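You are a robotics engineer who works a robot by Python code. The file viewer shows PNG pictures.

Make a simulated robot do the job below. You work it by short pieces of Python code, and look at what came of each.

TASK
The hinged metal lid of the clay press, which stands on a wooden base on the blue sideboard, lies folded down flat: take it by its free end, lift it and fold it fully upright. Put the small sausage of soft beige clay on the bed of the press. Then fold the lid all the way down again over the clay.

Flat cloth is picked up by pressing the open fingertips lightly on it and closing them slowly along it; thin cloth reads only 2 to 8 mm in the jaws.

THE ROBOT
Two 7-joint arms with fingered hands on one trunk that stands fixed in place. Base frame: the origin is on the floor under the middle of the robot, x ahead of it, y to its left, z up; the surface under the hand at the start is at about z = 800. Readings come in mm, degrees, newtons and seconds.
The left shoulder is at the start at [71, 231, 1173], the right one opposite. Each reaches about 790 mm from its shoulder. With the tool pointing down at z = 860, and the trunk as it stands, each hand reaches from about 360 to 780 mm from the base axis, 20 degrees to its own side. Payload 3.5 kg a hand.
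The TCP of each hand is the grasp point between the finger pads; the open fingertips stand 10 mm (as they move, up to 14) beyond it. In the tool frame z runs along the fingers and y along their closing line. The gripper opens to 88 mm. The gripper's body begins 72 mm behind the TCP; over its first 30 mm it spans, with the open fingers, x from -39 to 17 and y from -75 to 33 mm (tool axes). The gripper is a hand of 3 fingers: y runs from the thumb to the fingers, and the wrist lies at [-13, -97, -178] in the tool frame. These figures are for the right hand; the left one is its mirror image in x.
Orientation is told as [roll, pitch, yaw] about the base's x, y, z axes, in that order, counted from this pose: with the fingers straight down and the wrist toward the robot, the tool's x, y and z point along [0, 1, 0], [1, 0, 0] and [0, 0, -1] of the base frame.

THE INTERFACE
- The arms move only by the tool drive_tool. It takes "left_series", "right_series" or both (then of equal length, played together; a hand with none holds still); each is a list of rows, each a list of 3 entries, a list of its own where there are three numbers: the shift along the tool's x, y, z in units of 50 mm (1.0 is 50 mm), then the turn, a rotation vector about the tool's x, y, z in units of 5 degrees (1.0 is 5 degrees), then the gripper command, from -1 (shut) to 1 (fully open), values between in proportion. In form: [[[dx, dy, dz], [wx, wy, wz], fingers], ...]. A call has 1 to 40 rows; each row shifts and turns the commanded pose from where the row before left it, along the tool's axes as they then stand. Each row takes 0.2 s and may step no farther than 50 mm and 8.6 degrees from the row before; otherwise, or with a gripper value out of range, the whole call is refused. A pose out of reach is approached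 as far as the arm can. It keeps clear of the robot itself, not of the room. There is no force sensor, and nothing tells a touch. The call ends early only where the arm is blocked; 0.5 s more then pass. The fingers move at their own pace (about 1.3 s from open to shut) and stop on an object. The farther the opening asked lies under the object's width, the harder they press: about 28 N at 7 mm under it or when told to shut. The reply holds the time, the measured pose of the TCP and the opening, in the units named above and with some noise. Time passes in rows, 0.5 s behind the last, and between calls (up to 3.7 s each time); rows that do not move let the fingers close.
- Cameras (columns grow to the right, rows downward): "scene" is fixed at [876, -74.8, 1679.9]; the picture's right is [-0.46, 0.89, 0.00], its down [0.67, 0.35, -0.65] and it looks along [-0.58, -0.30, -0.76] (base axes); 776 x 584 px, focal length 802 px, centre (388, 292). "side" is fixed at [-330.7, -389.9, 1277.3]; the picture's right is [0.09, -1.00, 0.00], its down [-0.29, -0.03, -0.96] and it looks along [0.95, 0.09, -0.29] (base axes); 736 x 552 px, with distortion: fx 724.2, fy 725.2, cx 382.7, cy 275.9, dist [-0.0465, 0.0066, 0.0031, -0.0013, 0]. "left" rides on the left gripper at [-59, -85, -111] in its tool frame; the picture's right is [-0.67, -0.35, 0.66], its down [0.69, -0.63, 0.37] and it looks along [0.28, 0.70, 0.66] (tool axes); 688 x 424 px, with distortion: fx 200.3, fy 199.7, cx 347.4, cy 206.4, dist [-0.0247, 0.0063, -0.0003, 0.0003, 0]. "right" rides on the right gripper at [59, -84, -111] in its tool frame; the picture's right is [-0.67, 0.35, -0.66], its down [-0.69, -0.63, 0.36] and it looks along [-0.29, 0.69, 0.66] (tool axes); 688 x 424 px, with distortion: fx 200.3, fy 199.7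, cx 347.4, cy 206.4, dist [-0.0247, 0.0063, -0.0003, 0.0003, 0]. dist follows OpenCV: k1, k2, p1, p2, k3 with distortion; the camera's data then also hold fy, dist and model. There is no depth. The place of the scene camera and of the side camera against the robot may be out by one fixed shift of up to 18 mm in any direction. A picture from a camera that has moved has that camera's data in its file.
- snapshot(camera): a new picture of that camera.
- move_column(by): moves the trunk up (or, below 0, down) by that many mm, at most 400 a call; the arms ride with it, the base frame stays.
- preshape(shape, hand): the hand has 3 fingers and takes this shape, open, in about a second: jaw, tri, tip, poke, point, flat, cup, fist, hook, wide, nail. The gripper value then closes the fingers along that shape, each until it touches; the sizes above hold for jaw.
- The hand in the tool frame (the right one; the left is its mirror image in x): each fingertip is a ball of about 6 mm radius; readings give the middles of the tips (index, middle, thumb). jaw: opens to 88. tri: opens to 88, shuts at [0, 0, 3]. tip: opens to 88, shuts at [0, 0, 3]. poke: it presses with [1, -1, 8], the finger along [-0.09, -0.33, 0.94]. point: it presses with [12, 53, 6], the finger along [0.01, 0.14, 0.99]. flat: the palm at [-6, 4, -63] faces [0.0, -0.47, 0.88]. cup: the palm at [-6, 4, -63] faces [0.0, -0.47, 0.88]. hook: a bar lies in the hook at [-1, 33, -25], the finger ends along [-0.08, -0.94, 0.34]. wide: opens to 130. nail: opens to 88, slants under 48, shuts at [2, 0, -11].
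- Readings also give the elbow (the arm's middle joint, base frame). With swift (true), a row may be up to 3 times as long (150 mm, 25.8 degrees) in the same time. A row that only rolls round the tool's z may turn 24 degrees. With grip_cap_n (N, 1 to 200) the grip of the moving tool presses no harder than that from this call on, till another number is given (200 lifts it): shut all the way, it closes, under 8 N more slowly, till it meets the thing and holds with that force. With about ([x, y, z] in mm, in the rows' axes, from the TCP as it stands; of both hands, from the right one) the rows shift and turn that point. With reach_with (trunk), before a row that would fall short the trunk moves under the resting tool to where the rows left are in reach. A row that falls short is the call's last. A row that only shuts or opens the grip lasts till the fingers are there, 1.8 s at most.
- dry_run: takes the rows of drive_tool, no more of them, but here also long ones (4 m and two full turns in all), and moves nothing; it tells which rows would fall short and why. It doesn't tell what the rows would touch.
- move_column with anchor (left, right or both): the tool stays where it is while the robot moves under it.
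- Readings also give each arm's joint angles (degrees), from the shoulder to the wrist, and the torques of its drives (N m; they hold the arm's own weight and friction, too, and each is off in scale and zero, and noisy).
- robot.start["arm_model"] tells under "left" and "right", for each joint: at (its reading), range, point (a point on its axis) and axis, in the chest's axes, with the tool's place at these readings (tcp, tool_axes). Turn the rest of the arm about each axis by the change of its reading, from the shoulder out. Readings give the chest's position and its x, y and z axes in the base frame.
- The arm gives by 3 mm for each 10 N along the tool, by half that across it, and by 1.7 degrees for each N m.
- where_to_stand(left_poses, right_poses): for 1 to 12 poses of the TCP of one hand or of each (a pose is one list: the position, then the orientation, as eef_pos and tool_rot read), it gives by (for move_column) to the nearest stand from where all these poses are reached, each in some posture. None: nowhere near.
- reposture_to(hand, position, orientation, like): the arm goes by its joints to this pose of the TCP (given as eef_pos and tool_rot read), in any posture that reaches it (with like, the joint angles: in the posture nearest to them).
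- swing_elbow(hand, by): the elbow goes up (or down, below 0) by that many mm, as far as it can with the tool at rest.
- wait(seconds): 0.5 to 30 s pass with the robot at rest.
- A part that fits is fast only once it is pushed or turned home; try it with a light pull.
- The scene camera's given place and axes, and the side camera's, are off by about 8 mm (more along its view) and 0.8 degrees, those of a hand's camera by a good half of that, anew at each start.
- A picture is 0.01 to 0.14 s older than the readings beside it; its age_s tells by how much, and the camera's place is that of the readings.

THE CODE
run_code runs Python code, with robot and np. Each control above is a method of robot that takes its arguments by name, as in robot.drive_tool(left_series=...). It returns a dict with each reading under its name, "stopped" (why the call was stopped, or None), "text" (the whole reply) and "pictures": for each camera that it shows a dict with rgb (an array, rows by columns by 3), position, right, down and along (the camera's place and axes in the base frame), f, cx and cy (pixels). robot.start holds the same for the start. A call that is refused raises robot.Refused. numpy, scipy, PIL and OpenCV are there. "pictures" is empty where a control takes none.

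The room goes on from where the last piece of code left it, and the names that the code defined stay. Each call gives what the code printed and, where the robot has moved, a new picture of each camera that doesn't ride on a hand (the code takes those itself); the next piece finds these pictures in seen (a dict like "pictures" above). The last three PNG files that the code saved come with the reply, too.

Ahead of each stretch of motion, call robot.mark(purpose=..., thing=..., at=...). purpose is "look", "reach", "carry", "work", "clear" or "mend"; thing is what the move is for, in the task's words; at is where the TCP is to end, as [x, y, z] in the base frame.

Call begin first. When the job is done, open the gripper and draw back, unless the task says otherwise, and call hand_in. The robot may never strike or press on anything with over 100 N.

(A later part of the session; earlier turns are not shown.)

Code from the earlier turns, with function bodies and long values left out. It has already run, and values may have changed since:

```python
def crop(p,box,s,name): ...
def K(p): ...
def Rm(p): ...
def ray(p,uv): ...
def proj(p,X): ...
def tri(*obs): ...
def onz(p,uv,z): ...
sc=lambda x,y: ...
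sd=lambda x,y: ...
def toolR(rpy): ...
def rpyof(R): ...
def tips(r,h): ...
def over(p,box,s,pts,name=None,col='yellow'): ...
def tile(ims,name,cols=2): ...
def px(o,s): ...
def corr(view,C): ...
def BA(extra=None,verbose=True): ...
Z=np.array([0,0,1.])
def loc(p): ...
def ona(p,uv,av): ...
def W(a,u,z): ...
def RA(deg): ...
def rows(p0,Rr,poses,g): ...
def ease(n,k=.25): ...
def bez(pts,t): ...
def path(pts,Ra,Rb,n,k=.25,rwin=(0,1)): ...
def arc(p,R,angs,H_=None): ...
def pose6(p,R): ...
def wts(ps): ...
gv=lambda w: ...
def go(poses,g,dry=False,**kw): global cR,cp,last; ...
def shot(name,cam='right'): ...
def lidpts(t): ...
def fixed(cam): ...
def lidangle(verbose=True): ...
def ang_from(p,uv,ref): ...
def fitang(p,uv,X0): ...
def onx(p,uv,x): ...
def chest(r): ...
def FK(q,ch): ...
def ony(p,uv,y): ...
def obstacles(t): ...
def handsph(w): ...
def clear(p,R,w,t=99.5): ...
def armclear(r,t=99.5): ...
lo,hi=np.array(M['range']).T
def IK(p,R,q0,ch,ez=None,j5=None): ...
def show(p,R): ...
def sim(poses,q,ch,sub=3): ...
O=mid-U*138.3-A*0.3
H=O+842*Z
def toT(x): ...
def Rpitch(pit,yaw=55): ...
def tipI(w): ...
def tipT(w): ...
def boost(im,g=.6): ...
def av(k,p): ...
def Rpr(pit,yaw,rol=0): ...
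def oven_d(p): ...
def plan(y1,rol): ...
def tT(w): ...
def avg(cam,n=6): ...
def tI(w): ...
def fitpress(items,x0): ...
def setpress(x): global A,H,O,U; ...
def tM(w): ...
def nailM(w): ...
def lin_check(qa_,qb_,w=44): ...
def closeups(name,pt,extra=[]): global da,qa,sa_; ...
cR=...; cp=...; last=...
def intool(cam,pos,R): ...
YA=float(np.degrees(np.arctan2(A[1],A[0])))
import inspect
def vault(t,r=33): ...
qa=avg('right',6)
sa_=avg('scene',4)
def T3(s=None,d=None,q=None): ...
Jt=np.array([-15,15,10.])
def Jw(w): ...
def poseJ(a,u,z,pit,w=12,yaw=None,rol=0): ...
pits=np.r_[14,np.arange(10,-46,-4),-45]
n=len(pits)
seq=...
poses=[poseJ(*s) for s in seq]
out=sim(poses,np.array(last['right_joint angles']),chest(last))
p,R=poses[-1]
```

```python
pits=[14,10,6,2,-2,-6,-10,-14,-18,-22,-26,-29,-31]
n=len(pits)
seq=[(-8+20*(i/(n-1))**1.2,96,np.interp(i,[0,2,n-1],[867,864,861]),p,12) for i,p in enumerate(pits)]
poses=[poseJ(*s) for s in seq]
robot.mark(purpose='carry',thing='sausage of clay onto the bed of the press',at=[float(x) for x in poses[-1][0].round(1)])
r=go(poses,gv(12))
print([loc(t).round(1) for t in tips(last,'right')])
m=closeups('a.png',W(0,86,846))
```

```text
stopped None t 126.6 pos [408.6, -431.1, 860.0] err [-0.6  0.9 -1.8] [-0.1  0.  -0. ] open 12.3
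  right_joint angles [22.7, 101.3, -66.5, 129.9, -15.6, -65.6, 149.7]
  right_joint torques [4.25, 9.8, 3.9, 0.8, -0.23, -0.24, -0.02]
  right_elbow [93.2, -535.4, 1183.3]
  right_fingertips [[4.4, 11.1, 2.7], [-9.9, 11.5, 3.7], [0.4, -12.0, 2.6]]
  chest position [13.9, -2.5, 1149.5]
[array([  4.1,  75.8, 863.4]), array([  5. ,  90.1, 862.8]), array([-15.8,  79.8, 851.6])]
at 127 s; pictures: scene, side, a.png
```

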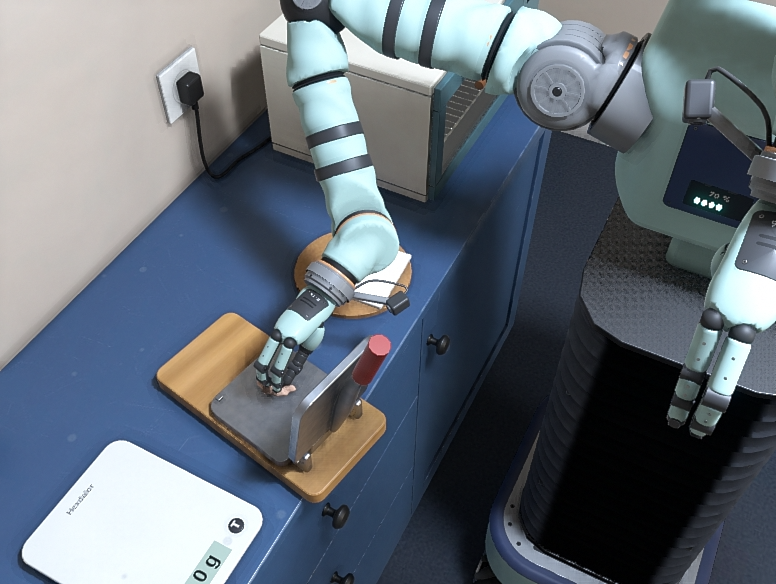

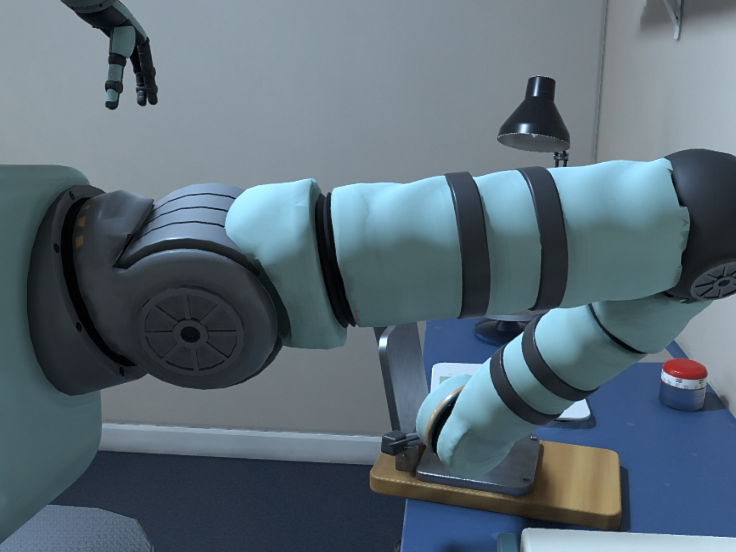

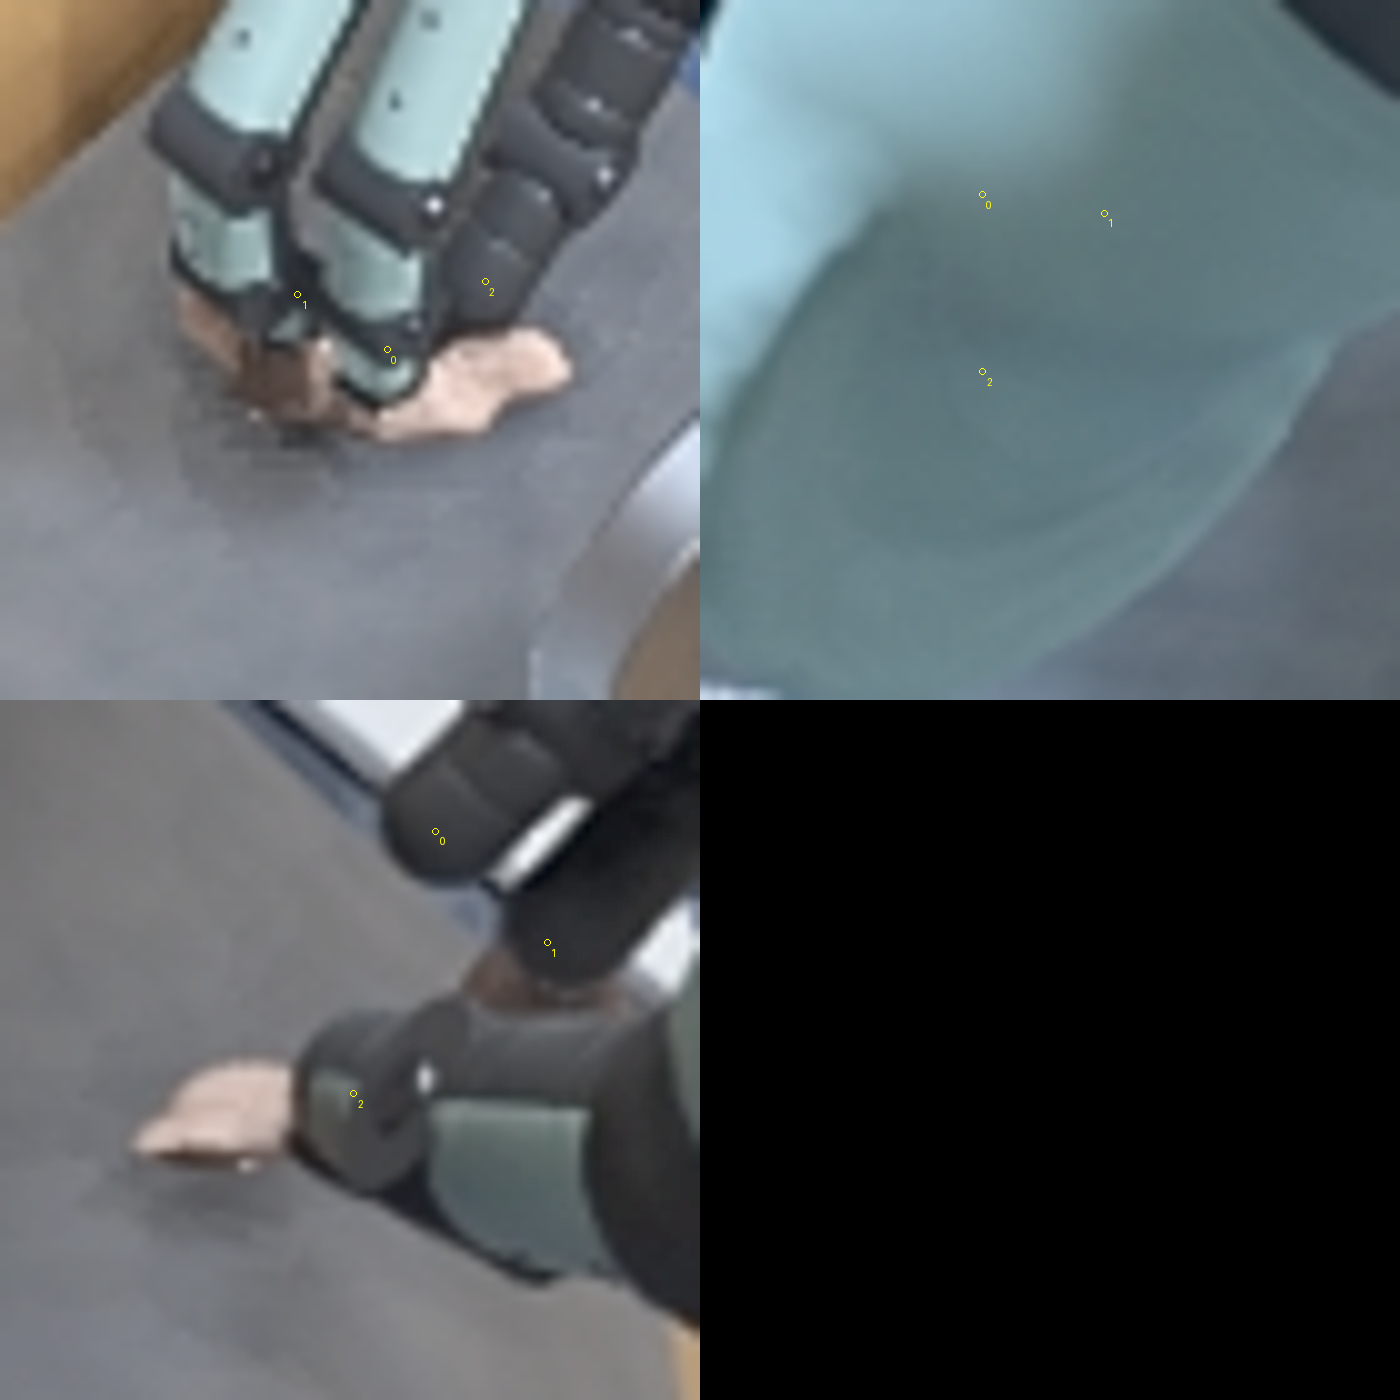

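```python
print('end',T3((565,368),None,(135,1143)))
for nm,p in [('end',(555,365)),('m3',(510,362)),('m2',(460,385)),('m1',(410,415)),('elb',(330,400)),('e0',(280,385))]:
    print(nm,[loc(onz(sa_,m['scene'](*p),z)) for z in (835,838,842)])
for nm,p in [('end',(145,1140)),('m3',(220,1115)),('m2',(280,1105))]:
    print('q',nm,[loc(onz(qa,m['right'](p[0],p[1]-700),z)) for z in (834,836,838,842)])
sa_=avg('scene',6);qa=avg('right',6)
g=[W(a,u,832) for a in (-20,-10,0,10) for u in (60,70,80,90)]
uv=proj(sa_,W(0,82,843))[0].astype(int);bs=(int(uv[0]-26),int(uv[1]-24),int(uv[0]+26),int(uv[1]+24))
boost(over(sa_,bs,20,g),.7).save('a.png')
uv=proj(qa,W(-8,76,840))[0].astype(int);bq=(int(uv[0]-28),int(uv[1]-24),int(uv[0]+32),int(uv[1]+24))
boost(over(qa,bq,20,g),.6).save('b.png');print(bs,bq)
```

```text
end (array([ 399.1, -419.4,  838.5]), array([-18.5,  70.6, 838.5]), array([  9.6, -21.1,  12.4]), [0.2, 0.2])
end [array([-19.4,  73.4, 835. ]), array([-18.1,  71.9, 838. ]), array([-16.4,  69.8, 842. ])]
m3 [array([-16.2,  78. , 835. ]), array([-14.9,  76.4, 838. ]), array([-13.2,  74.4, 842. ])]
m2 [array([ -9.8,  80.5, 835. ]), array([ -8.6,  78.9, 838. ]), array([ -6.9,  76.8, 842. ])]
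m1 [array([ -2.7,  82.3, 835. ]), array([ -1.4,  80.6, 838. ]), array([2.00e-01, 7.86e+01, 8.42e+02])]
elb [array([  1.9,  91.5, 835. ]), array([  3.2,  89.9, 838. ]), array([  4.8,  87.7, 842. ])]
e0 [array([  4.2,  97.8, 835. ]), array([  5.6,  96.3, 838. ]), array([  7.1,  94. , 842. ])]
q end [array([-10.1,  74.7, 834. ]), array([-13.2,  73.3, 836. ]), array([-16.3,  72. , 838. ]), array([-22.7,  69.3, 842. ])]
q m3 [array([-1.00e-01,  8.15e+01,  8.34e+02]), array([ -3.6,  80. , 836. ]), array([ -7. ,  78.4, 838. ]), array([-13.7,  75.4, 842. ])]
q m2 [array([  7.6,  87.8, 834. ]), array([  4. ,  86.1, 836. ]), array([4.00e-01, 8.43e+01, 8.38e+02]), array([ -6.8,  81. , 842. ])]
(251, 366, 303, 414) (289, 234, 349, 282)
at 127 s; pictures: a.png, b.png
```

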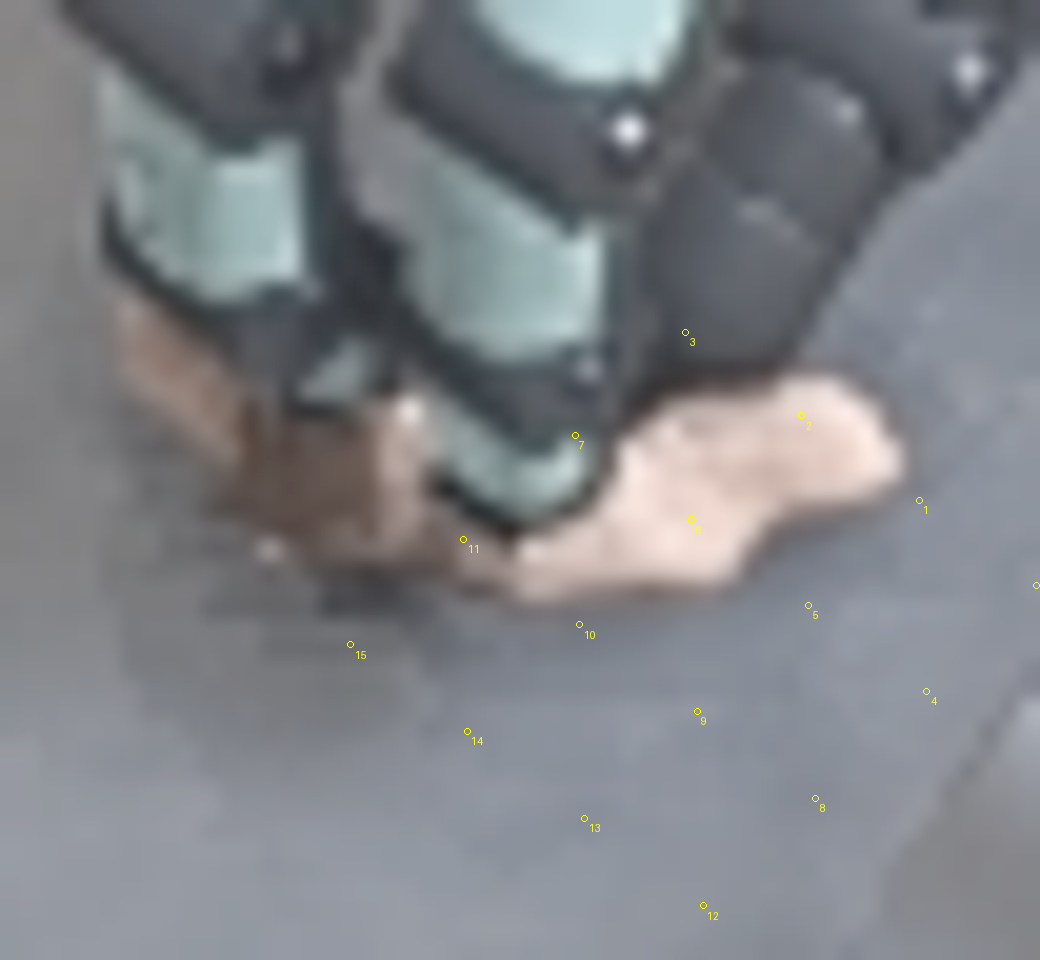

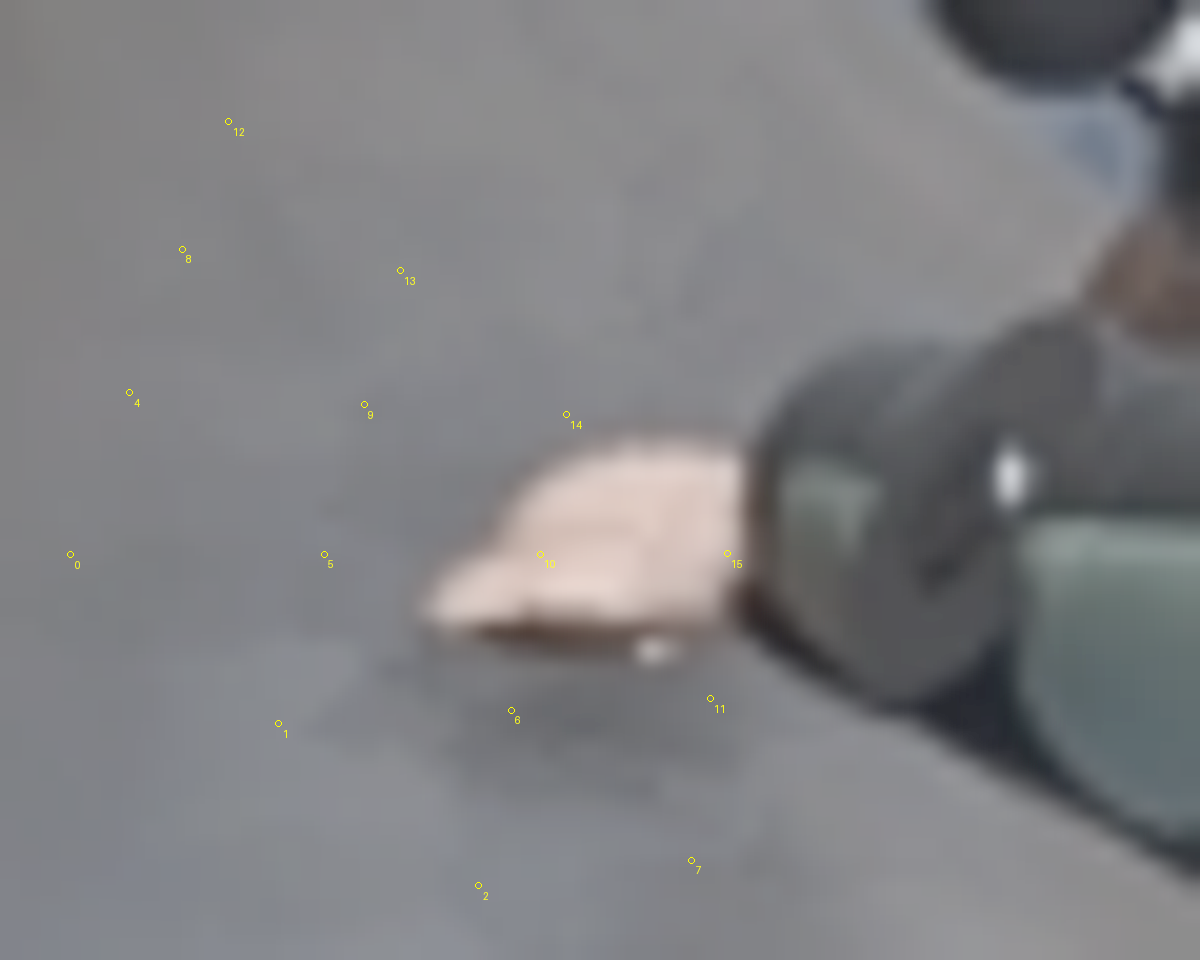

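```python
seq=[(12,96,861.3,-33,10),(12,96,861.5,-36,7.5),(12.3,96,861.5,-39,5),(12.5,96,861.3,-42,5),(12.5,96,861,-44,5),(12.5,96,860.5,-45,5)]
poses=[poseJ(*s) for s in seq]
robot.mark(purpose='mend',thing='sausage of clay stuck on the fingernail',at=[float(x) for x in poses[-1][0].round(1)])
r=go(poses,[gv(s[4]) for s in [seq[1]]+seq[2:]+[seq[-1]]])
print([loc(t).round(1) for t in tips(last,'right')])
def look2(name,pt,g=[]):
    global sa_,qa,m
    sa_=avg('scene',4);qa=avg('right',4);T=list(tips(last,'right'))+g
    uv=proj(sa_,pt)[0].astype(int);bs=(int(uv[0]-30),int(uv[1]-30),int(uv[0]+30),int(uv[1]+30))
    uv=proj(qa,pt)[0].astype(int);bq=(int(uv[0]-30),int(uv[1]-30),int(uv[0]+30),int(uv[1]+30))
    tile([boost(over(sa_,bs,15,T),.7),boost(over(qa,bq,15,T),.6)],name)
    m={'scene':px(bs[:2],15),'right':px(bq[:2],15)}
def T2(s,q):
    X,e=tri((sa_,m['scene'](*s)),(qa,m['right'](q[0]-900,q[1])));return loc(X),e
look2('a.png',W(-2,82,843))
```

```text
stopped None t 128.1 pos [412.3, -433.9, 860.5] err [-0.2 -1.2  1.1] [0.  0.2 0.2] open 5.6
  right_joint angles [20.8, 93.9, -71.1, 124.4, -28.2, -81.5, 162.0]
  right_joint torques [3.38, 10.04, 3.69, 1.53, -0.36, -0.49, 0.04]
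  right_elbow [99.0, -540.5, 1144.9]
  right_fingertips [[4.7, 7.3, 3.1], [-9.0, 8.4, 2.8], [-0.7, -9.2, 2.6]]
  chest position [13.3, -2.1, 1152.1]
[array([  4.7,  77.5, 863.4]), array([  5.3,  91.2, 864.4]), array([ -7.3,  82.9, 852.2])]
at 128 s; pictures: scene, side, a.png
```

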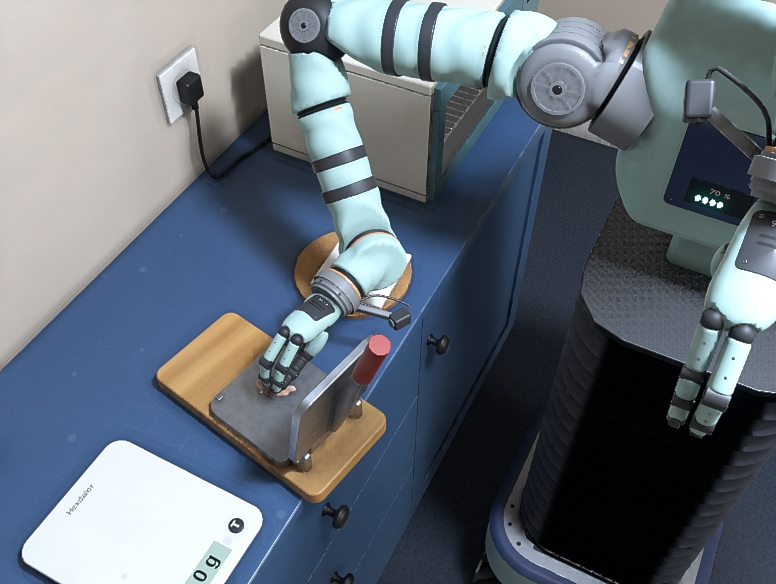

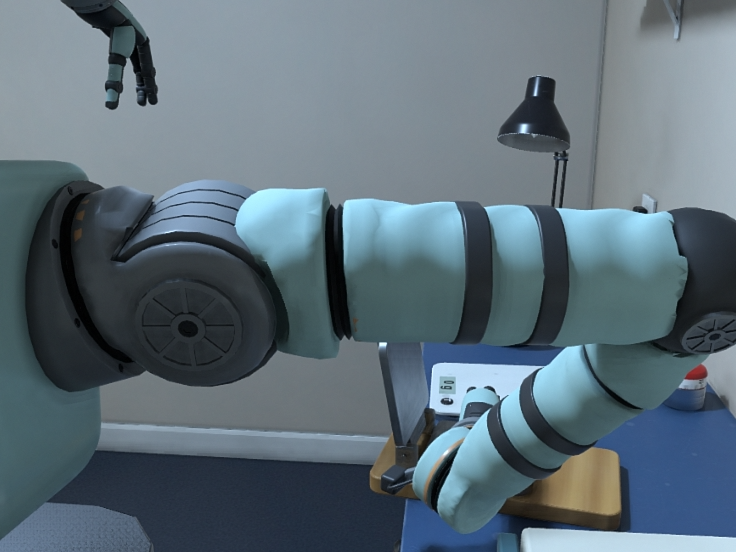

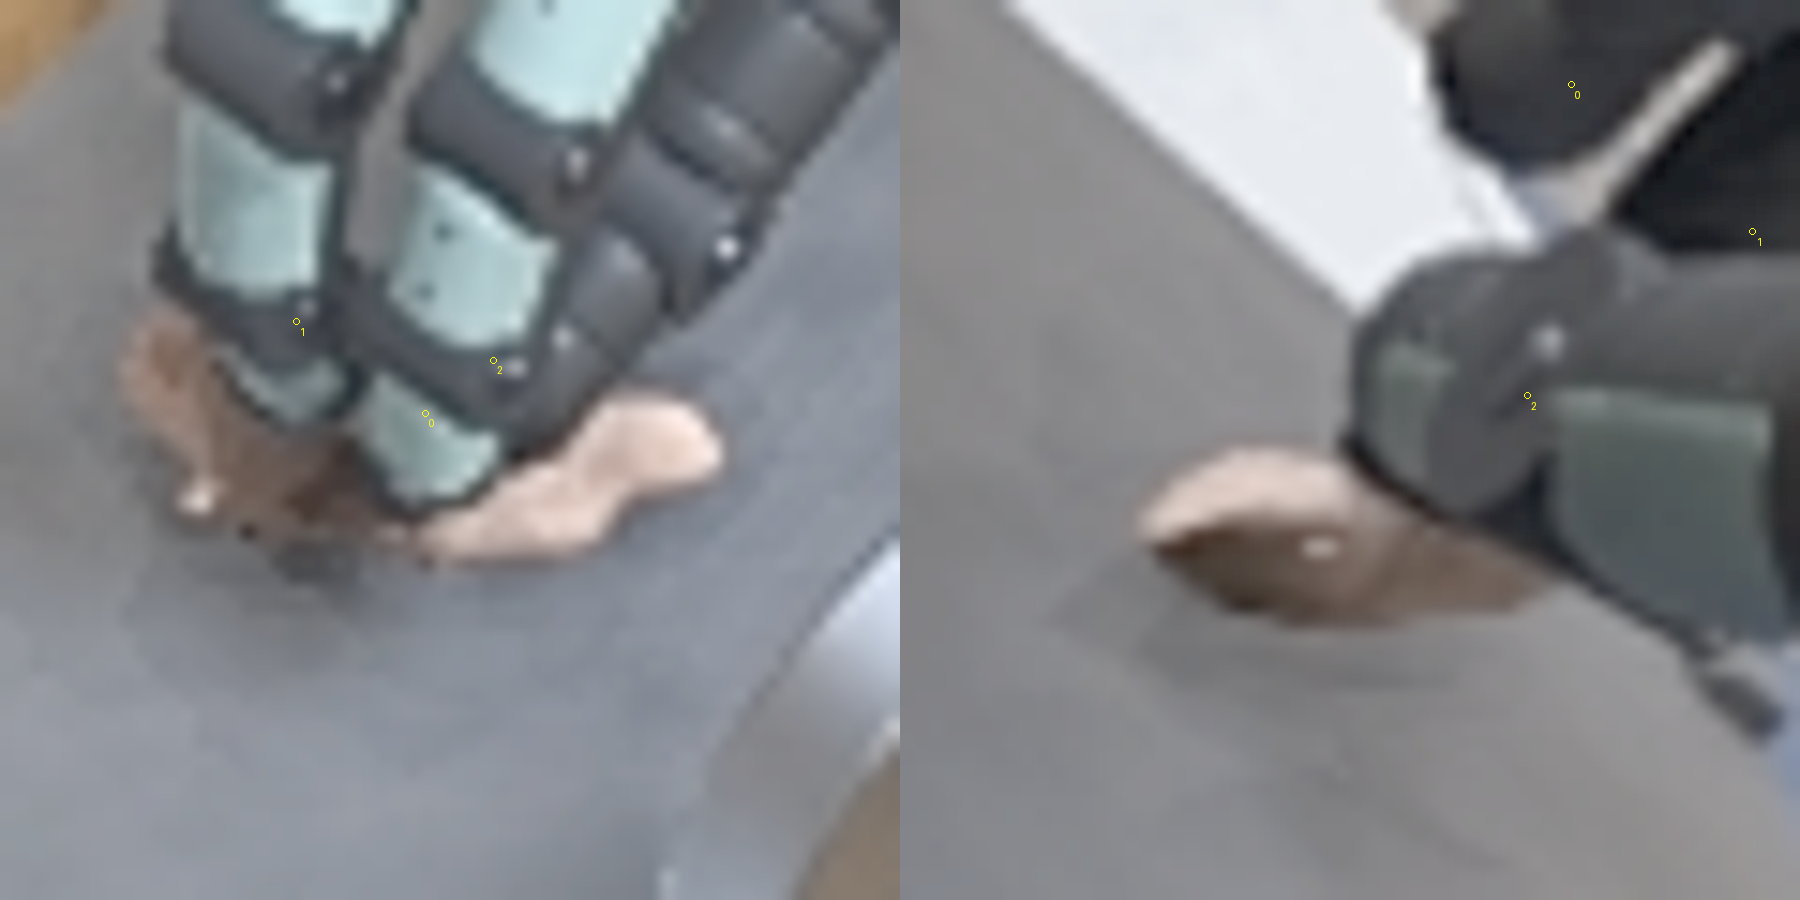

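```python
print(T2((718,452),(1145,522)))
print(T2((650,400),(1320,547)))
for nm,p in [('end',(690,440)),('m3',(620,450)),('m2',(555,500)),('m1',(480,525)),('elb',(330,490))]:
    print(nm,[loc(onz(sa_,m['scene'](*p),z)) for z in (836,840,844)])
for nm,p in [('low1',(1240,608)),('low2',(1340,625)),('low3',(1480,612)),('nail',(1345,445)),('thb',(1440,520))]:
    print('q',nm,[ona(qa,m['right'](p[0]-900,p[1]),a) for a in (-15,-8,0,8)])
print(loc(qa['position']))
```

```text
(array([-18.2,  69.4, 838.8]), [0.1, 0.1])
(array([-17. ,  76.1, 842.4]), [0.6, 0.6])
end [array([-18.8,  73.6, 836. ]), array([-17.1,  71.5, 840. ]), array([-15.3,  69.4, 844. ])]
m3 [array([-14.4,  77.4, 836. ]), array([-12.7,  75.3, 840. ]), array([-11. ,  73.2, 844. ])]
m2 [array([ -7.4,  78.2, 836. ]), array([ -5.7,  76. , 840. ]), array([ -4. ,  73.9, 844. ])]
m1 [array([ -1.7,  81.2, 836. ]), array([-1.00e-01,  7.91e+01,  8.40e+02]), array([  1.6,  77. , 844. ])]
elb [array([  3.6,  93.3, 836. ]), array([  5.2,  91. , 840. ]), array([  6.9,  88.8, 844. ])]
q low1 [array([-15. ,  76.9, 837.5]), array([ -8. ,  80. , 835.2]), array([ -0. ,  83.6, 832.5]), array([  8. ,  87.1, 829.9])]
q low2 [array([-15. ,  81.1, 839.9]), array([ -8. ,  84.4, 837.7]), array([  0. ,  88.2, 835.2]), array([  8. ,  92. , 832.8])]
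q low3 [array([-15. ,  85.6, 844.7]), array([ -8. ,  89.2, 842.8]), array([  0. ,  93.3, 840.6]), array([  8. ,  97.4, 838.4])]
q nail [array([-15. ,  74.7, 846.4]), array([ -8. ,  77.7, 844.6]), array([  0. ,  81.1, 842.5]), array([  8. ,  84.6, 840.4])]
q thb [array([-15. ,  80.8, 846.7]), array([ -8. ,  84.1, 844.9]), array([  0. ,  87.9, 842.8]), array([  8. ,  91.7, 840.8])]
[-143.4   19.8  879.8]
at 128 s; pictures: none, as the robot has not moved
```

```python
seq=[(12.5,95.8,859,-45,5,YA-1),(12.5,95.5,857.5,-45,5,YA-4),(12.5,95.5,857,-45,5,YA-7),(12.5,95.5,856.5,-45,5,YA-8)]
poses=[poseJ(*s) for s in seq]
print([clear(p,R,5) for p,R in poses])
r=go(poses,gv(5))
print([loc(t).round(1) for t in tips(last,'right')])
look2('a.png',W(-2,82,843))
```

```text
[(49, 10), (43, 10), (37, 10), (35, 10)]
stopped None t 129.3 pos [414.1, -431.0, 854.6] err [-1.  -0.3 -0.8] [ 0.   0.2 -0.1] open 4.5
  right_joint angles [20.1, 88.9, -68.0, 126.1, -16.3, -91.4, 158.1]
  right_joint torques [3.97, 9.88, 3.53, 2.33, -0.2, -0.18, -0.02]
  right_elbow [103.6, -536.4, 1119.9]
  right_fingertips [[4.7, 7.3, 3.1], [-9.0, 8.4, 2.8], [0.3, -7.6, 1.7]]
  chest position [13.2, -1.9, 1152.1]
[array([  6.5,  75.4, 857.5]), array([  5.1,  89. , 858.5]), array([ -5.5,  78.1, 848. ])]
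at 129 s; pictures: scene, side, a.png
```

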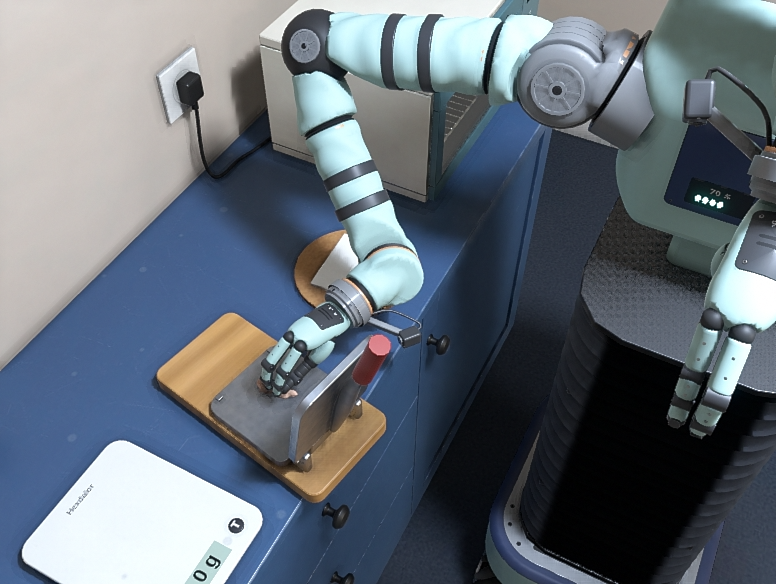

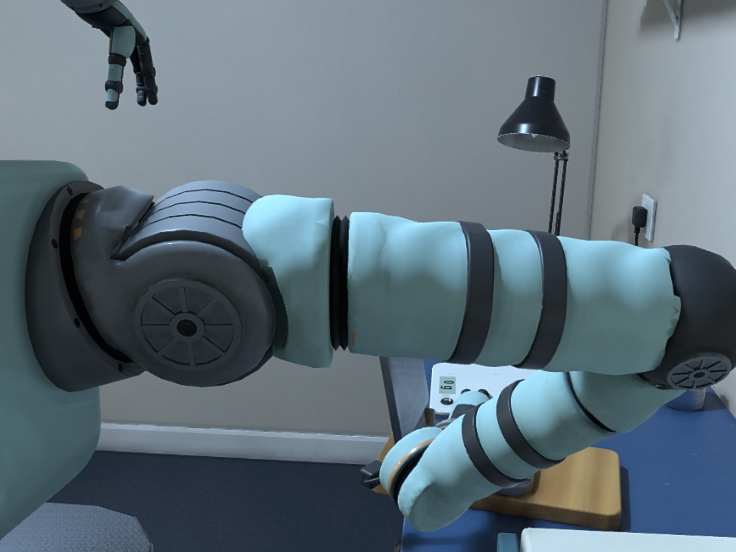

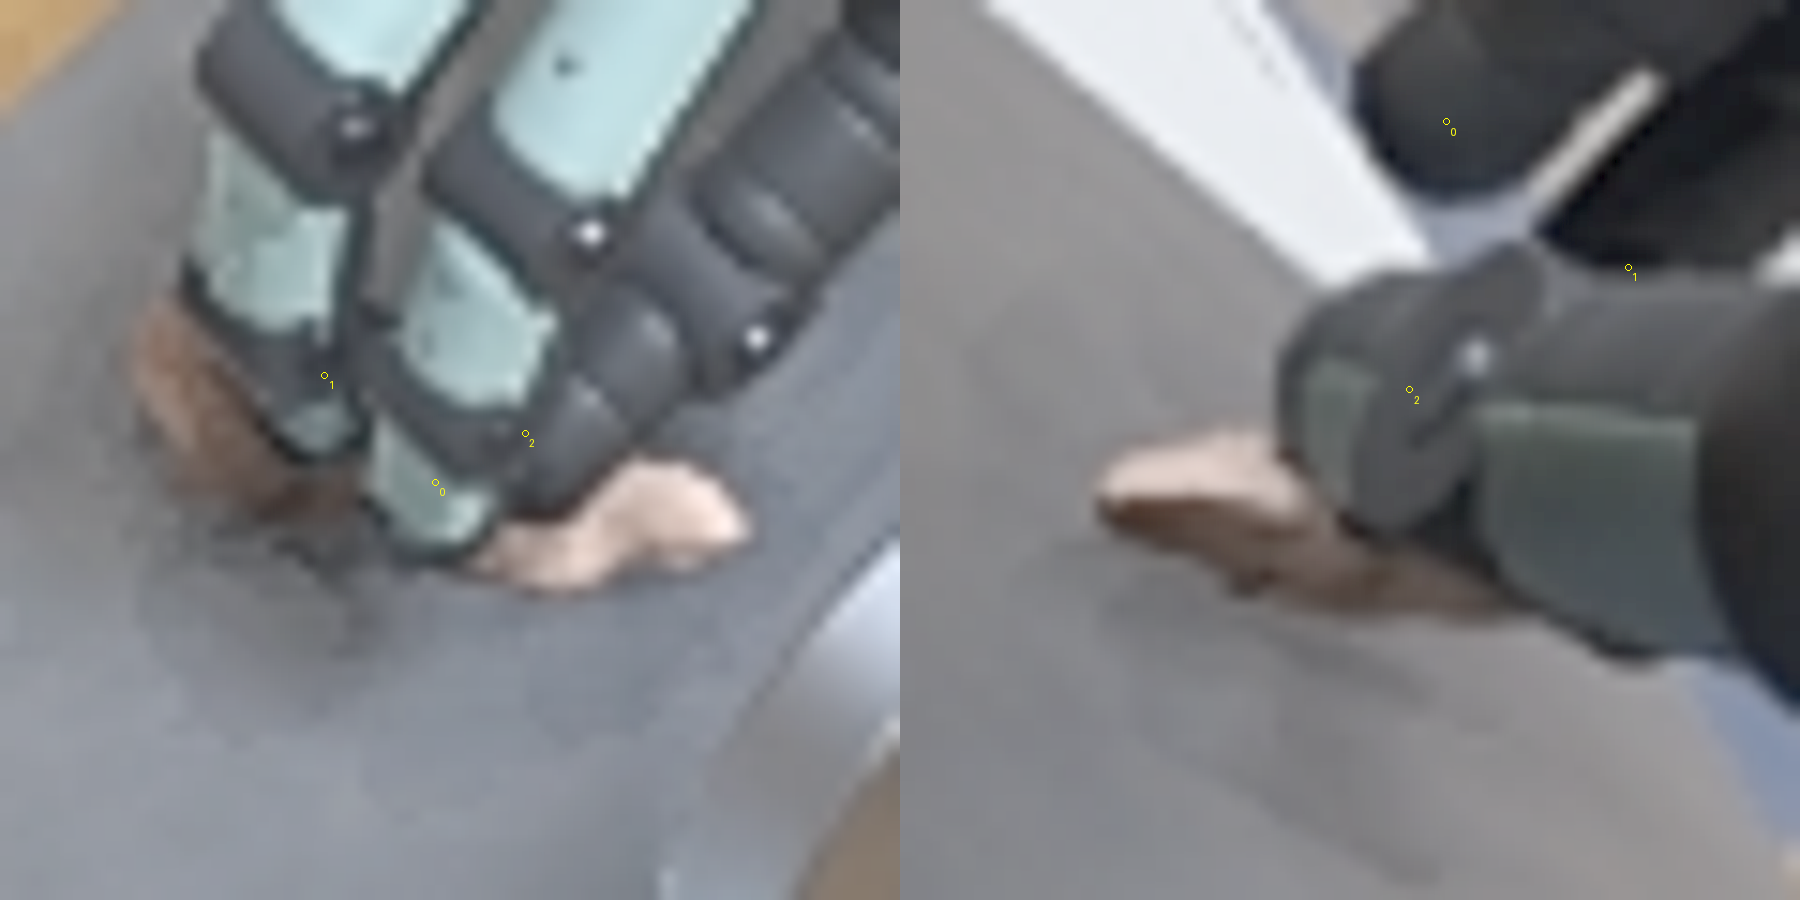

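```python
print(T2((748,528),(1098,497)))
Rk=cR.copy();pk=cp-Z*2.3
ws=[5,5,8.5,12,15.5,19,22.5,26,26]
poses=[(cp-Z*1.5,Rk)]+[(pk+Rk@np.array([0,(w-5)/2,0]),Rk) for w in ws[1:]]
r=go(poses,[gv(w) for w in ws])
print([loc(t).round(1) for t in tips(last,'right')])
look2('a.png',W(4,82,848))
```

```text
(array([-15.3,  64. , 837.1]), [0.6, 0.6])
stopped None t 131.6 pos [421.5, -433.2, 861.4] err [-0.6  0.   0.8] [ 0.   0.2 -0.1] open 29.2
  right_joint angles [20.9, 89.8, -67.1, 126.0, -15.5, -89.8, 157.3]
  right_joint torques [3.37, 8.8, 2.85, 1.56, -0.2, -0.09, -0.01]
  right_elbow [107.9, -538.0, 1125.5]
  right_fingertips [[4.7, 18.9, 3.2], [-9.0, 18.9, 3.1], [-1.0, -22.3, 1.4]]
  chest position [13.1, -1.8, 1152.1]
[array([ 22.4,  77.2, 872.4]), array([ 20.4,  90.8, 872.5]), array([ -8.6,  78.6, 844.7])]
at 133 s; pictures: scene, side, a.png
```

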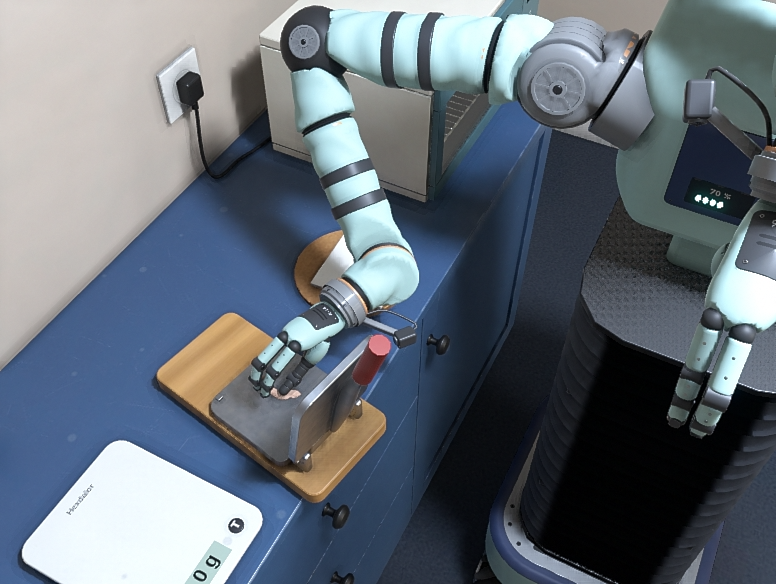

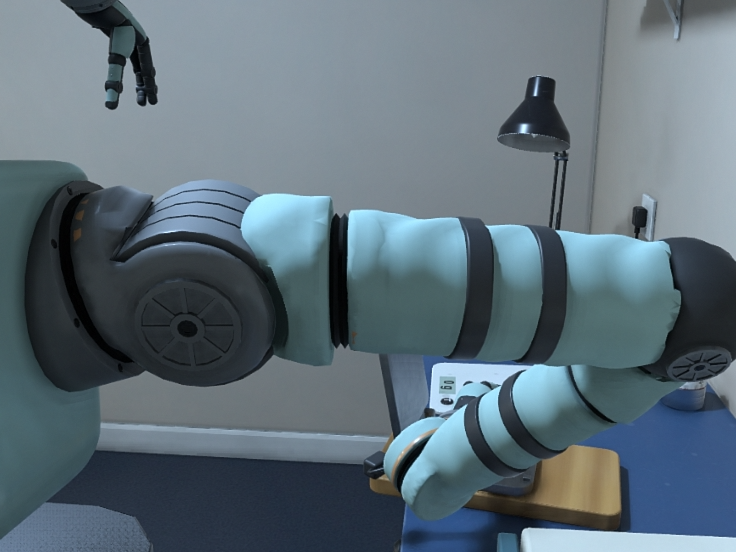

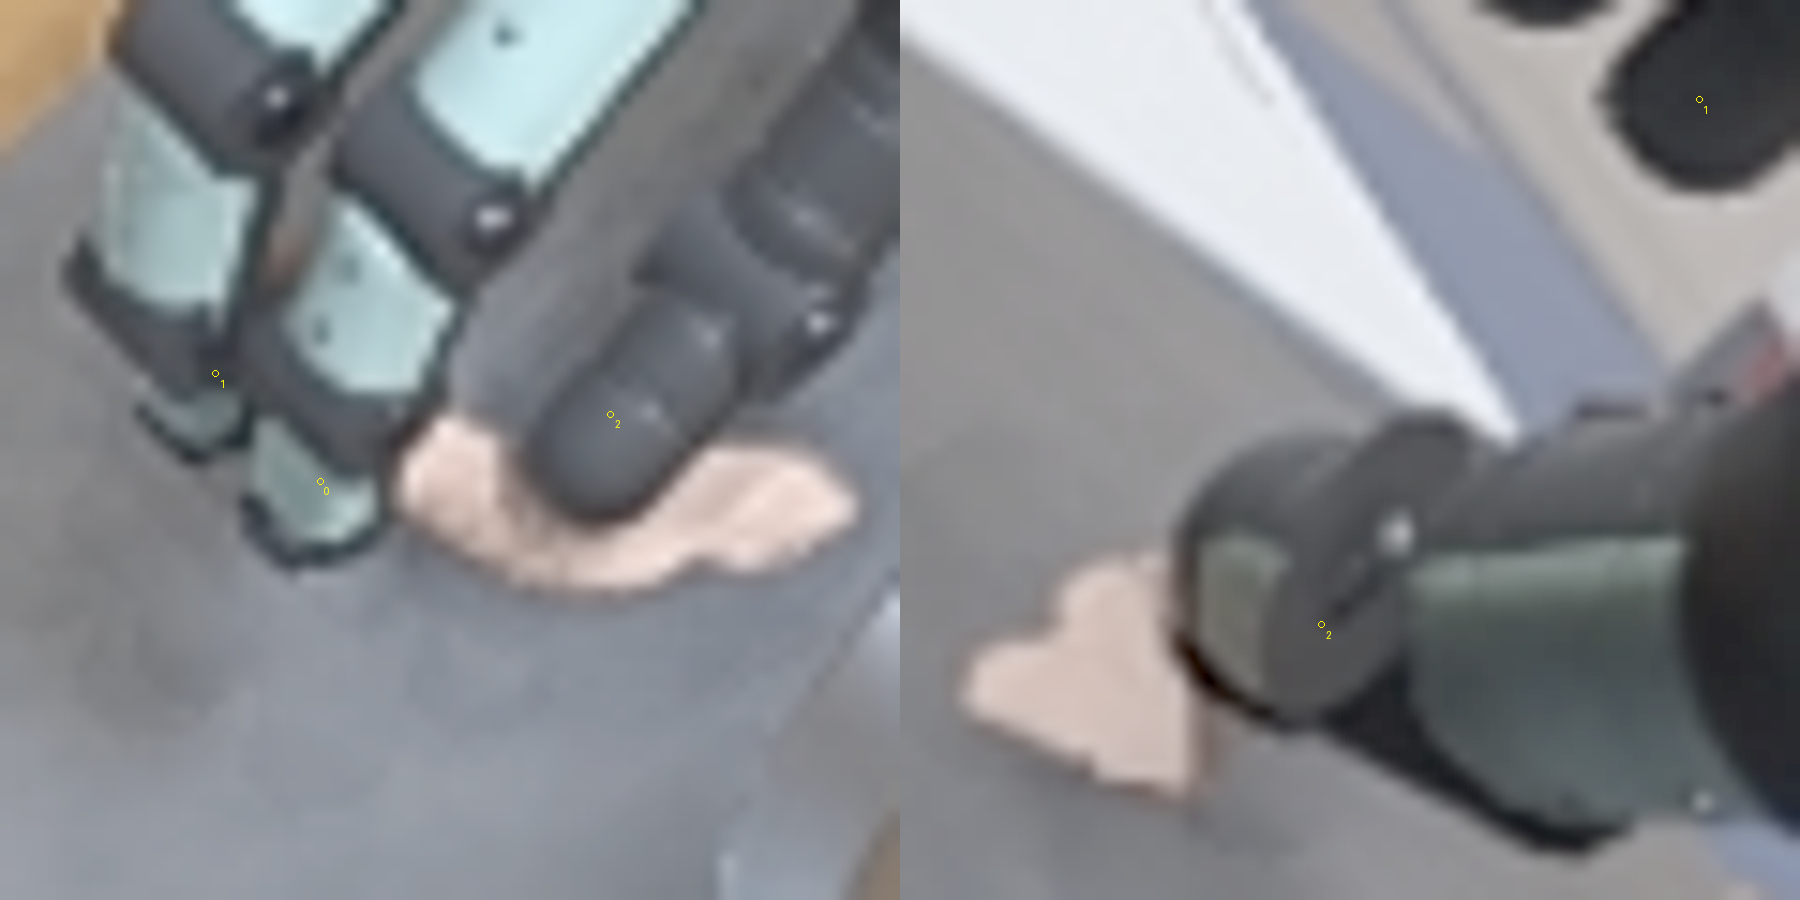

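```python
p3=cp.copy();R3=cR.copy();yw=YA-8
fw=np.array([np.cos(np.radians(yw)),np.sin(np.radians(yw)),0])
poses=[(p3-fw*b+Z*z,Rpr(pt,yw)) for b,z,pt in [(1.5,2.5,-45),(4,6.5,-45),(7,13,-44),(9,22,-42),(10,32,-39),(10,40,-36)]]
robot.mark(purpose='clear',thing='sausage of clay on the bed of the press',at=[float(x) for x in poses[-1][0].round(1)])
r=go(poses,gv(26))
print([loc(t).round(1) for t in tips(last,'right')])
look2('a.png',W(0,84,845))
```

```text
stopped None t 134.2 pos [410.9, -430.8, 899.7] err [-1.8 -0.9 -0.9] [ 0.3  0.  -0.3] open 27.0
  right_joint angles [23.8, 101.8, -63.9, 136.0, -3.5, -81.0, 151.6]
  right_joint torques [3.66, 10.28, 3.77, 1.09, -0.48, -0.31, 0.04]
  right_elbow [98.2, -536.6, 1190.0]
  right_fingertips [[4.7, 18.9, 3.2], [-9.0, 18.9, 3.1], [0.3, -18.9, 2.5]]
  chest position [13.2, -1.7, 1152.1]
[array([ 13.1,  77.3, 908.2]), array([ 11. ,  90.9, 908.2]), array([-18.3,  77.1, 886.6])]
at 134 s; pictures: scene, side, a.png
```

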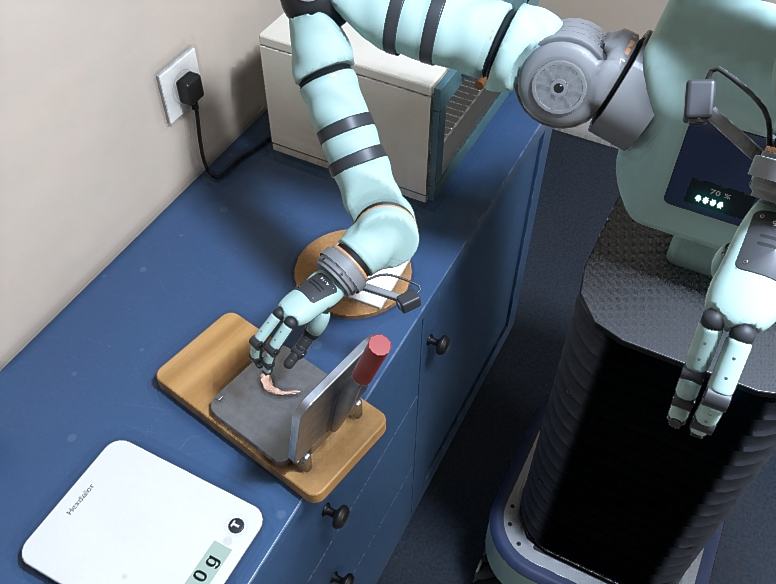

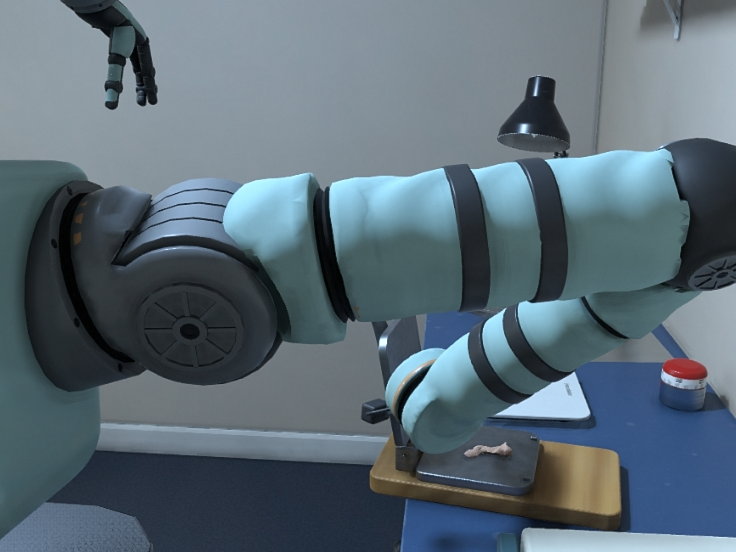

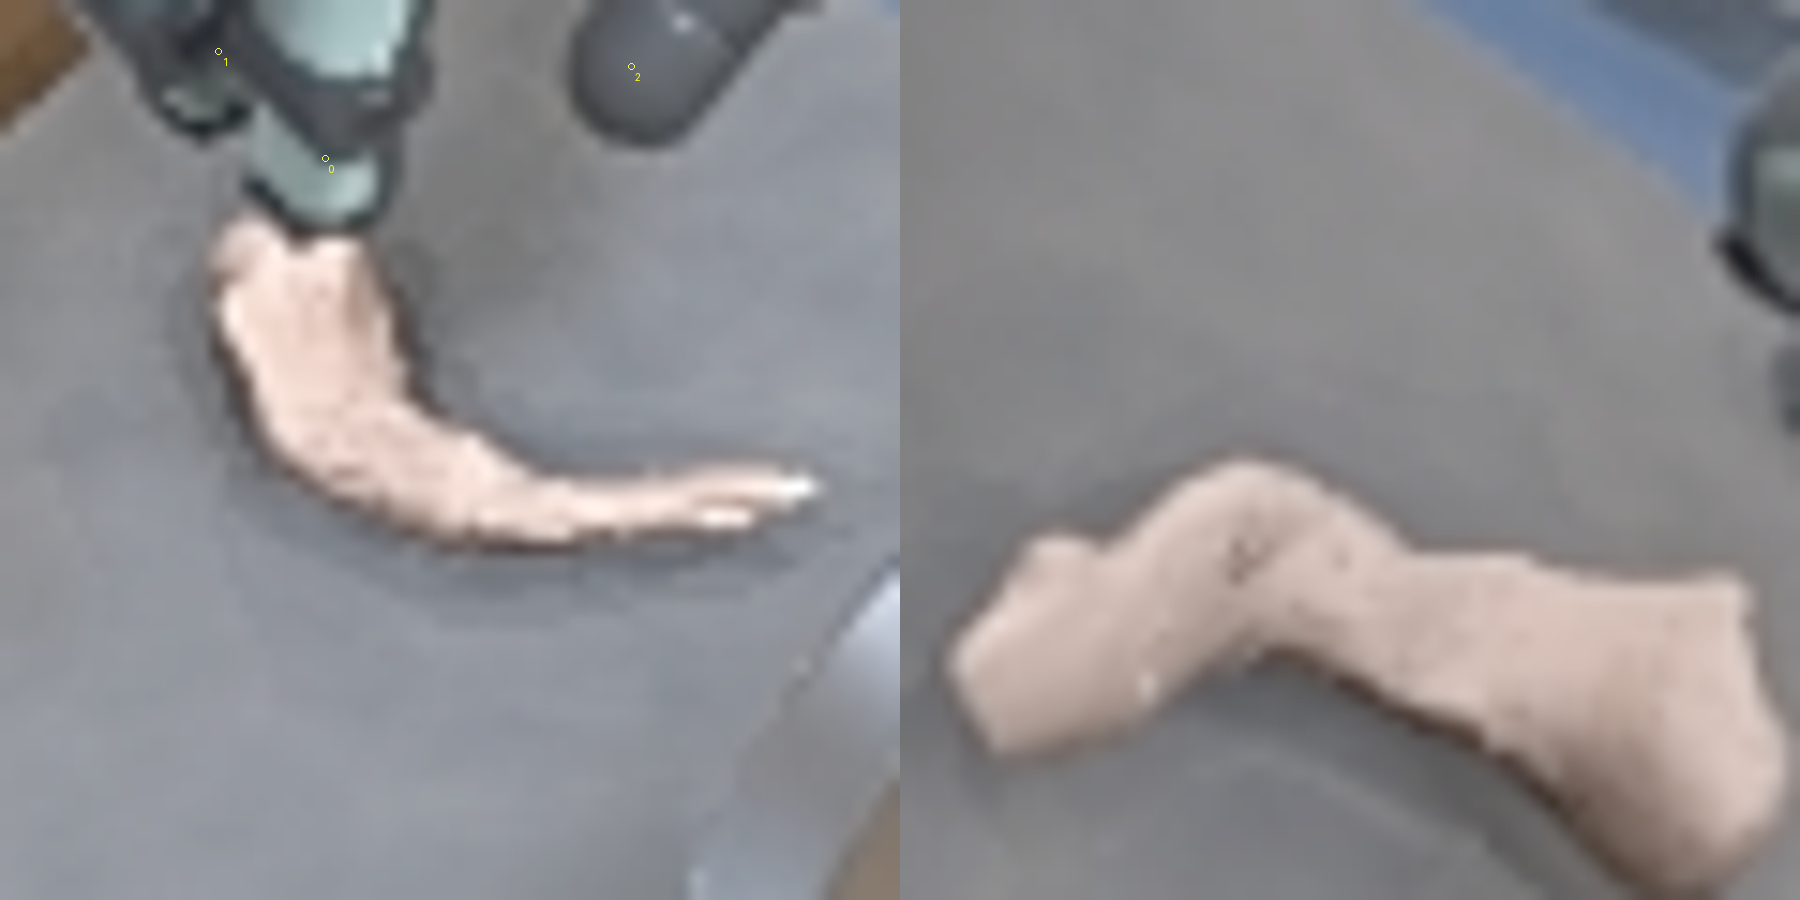

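```python
print(T2((815,488),(955,665)), T2((280,250),(1700,720)))
print(O,H,YA,yawA if 'yawA' in globals() else None)
```

```text
(array([-19.6,  64.1, 838.3]), [1.0, 1.0]) (array([ -5. , 109.1, 846.2]), [0.3, 0.3])
[ 431.29975318 -353.87918853    0.        ] [ 431.29975318 -353.87918853  842.        ] -11.52974544837121 None
at 134 s; pictures: none, as the robot has not moved
```

```python
sa_=avg('scene',6);da=avg('side',6);qa=avg('right',4)
Gc=W(0,213,878.1)
def model(t): 
    return [W(46,138.3,835.8),W(-46,138.3,835.8),W(46,0,842),W(-46,0,842),W(65,40,832),W(65,120,832),W(-65,40,832),W(-65,120,832)]+lidpts(t)+[H+RA(t)@(Gc-H)]
boost(over(sa_,(150,305,410,515),6,model(99.7)),.8).save('a.png')
boost(over(da,(350,280,630,540),5,model(99.7)),.7).save('b.png')
boost(over(qa,(0,0,688,424),2,model(99.7)),.8).save('c.png')
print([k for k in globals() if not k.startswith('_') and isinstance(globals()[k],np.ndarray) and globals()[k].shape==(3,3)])
for k in ['Rg','Rg0','Rl','R0','Rgr']:
    if k in globals(): print(k,rpyof(globals()[k]))
```

```text
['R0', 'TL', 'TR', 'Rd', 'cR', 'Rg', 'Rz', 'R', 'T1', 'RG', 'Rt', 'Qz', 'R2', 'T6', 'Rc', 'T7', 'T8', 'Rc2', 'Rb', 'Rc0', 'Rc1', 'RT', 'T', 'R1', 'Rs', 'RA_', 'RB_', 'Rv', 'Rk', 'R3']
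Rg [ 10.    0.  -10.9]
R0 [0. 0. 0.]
at 134 s; pictures: a.png, b.png, c.png
```

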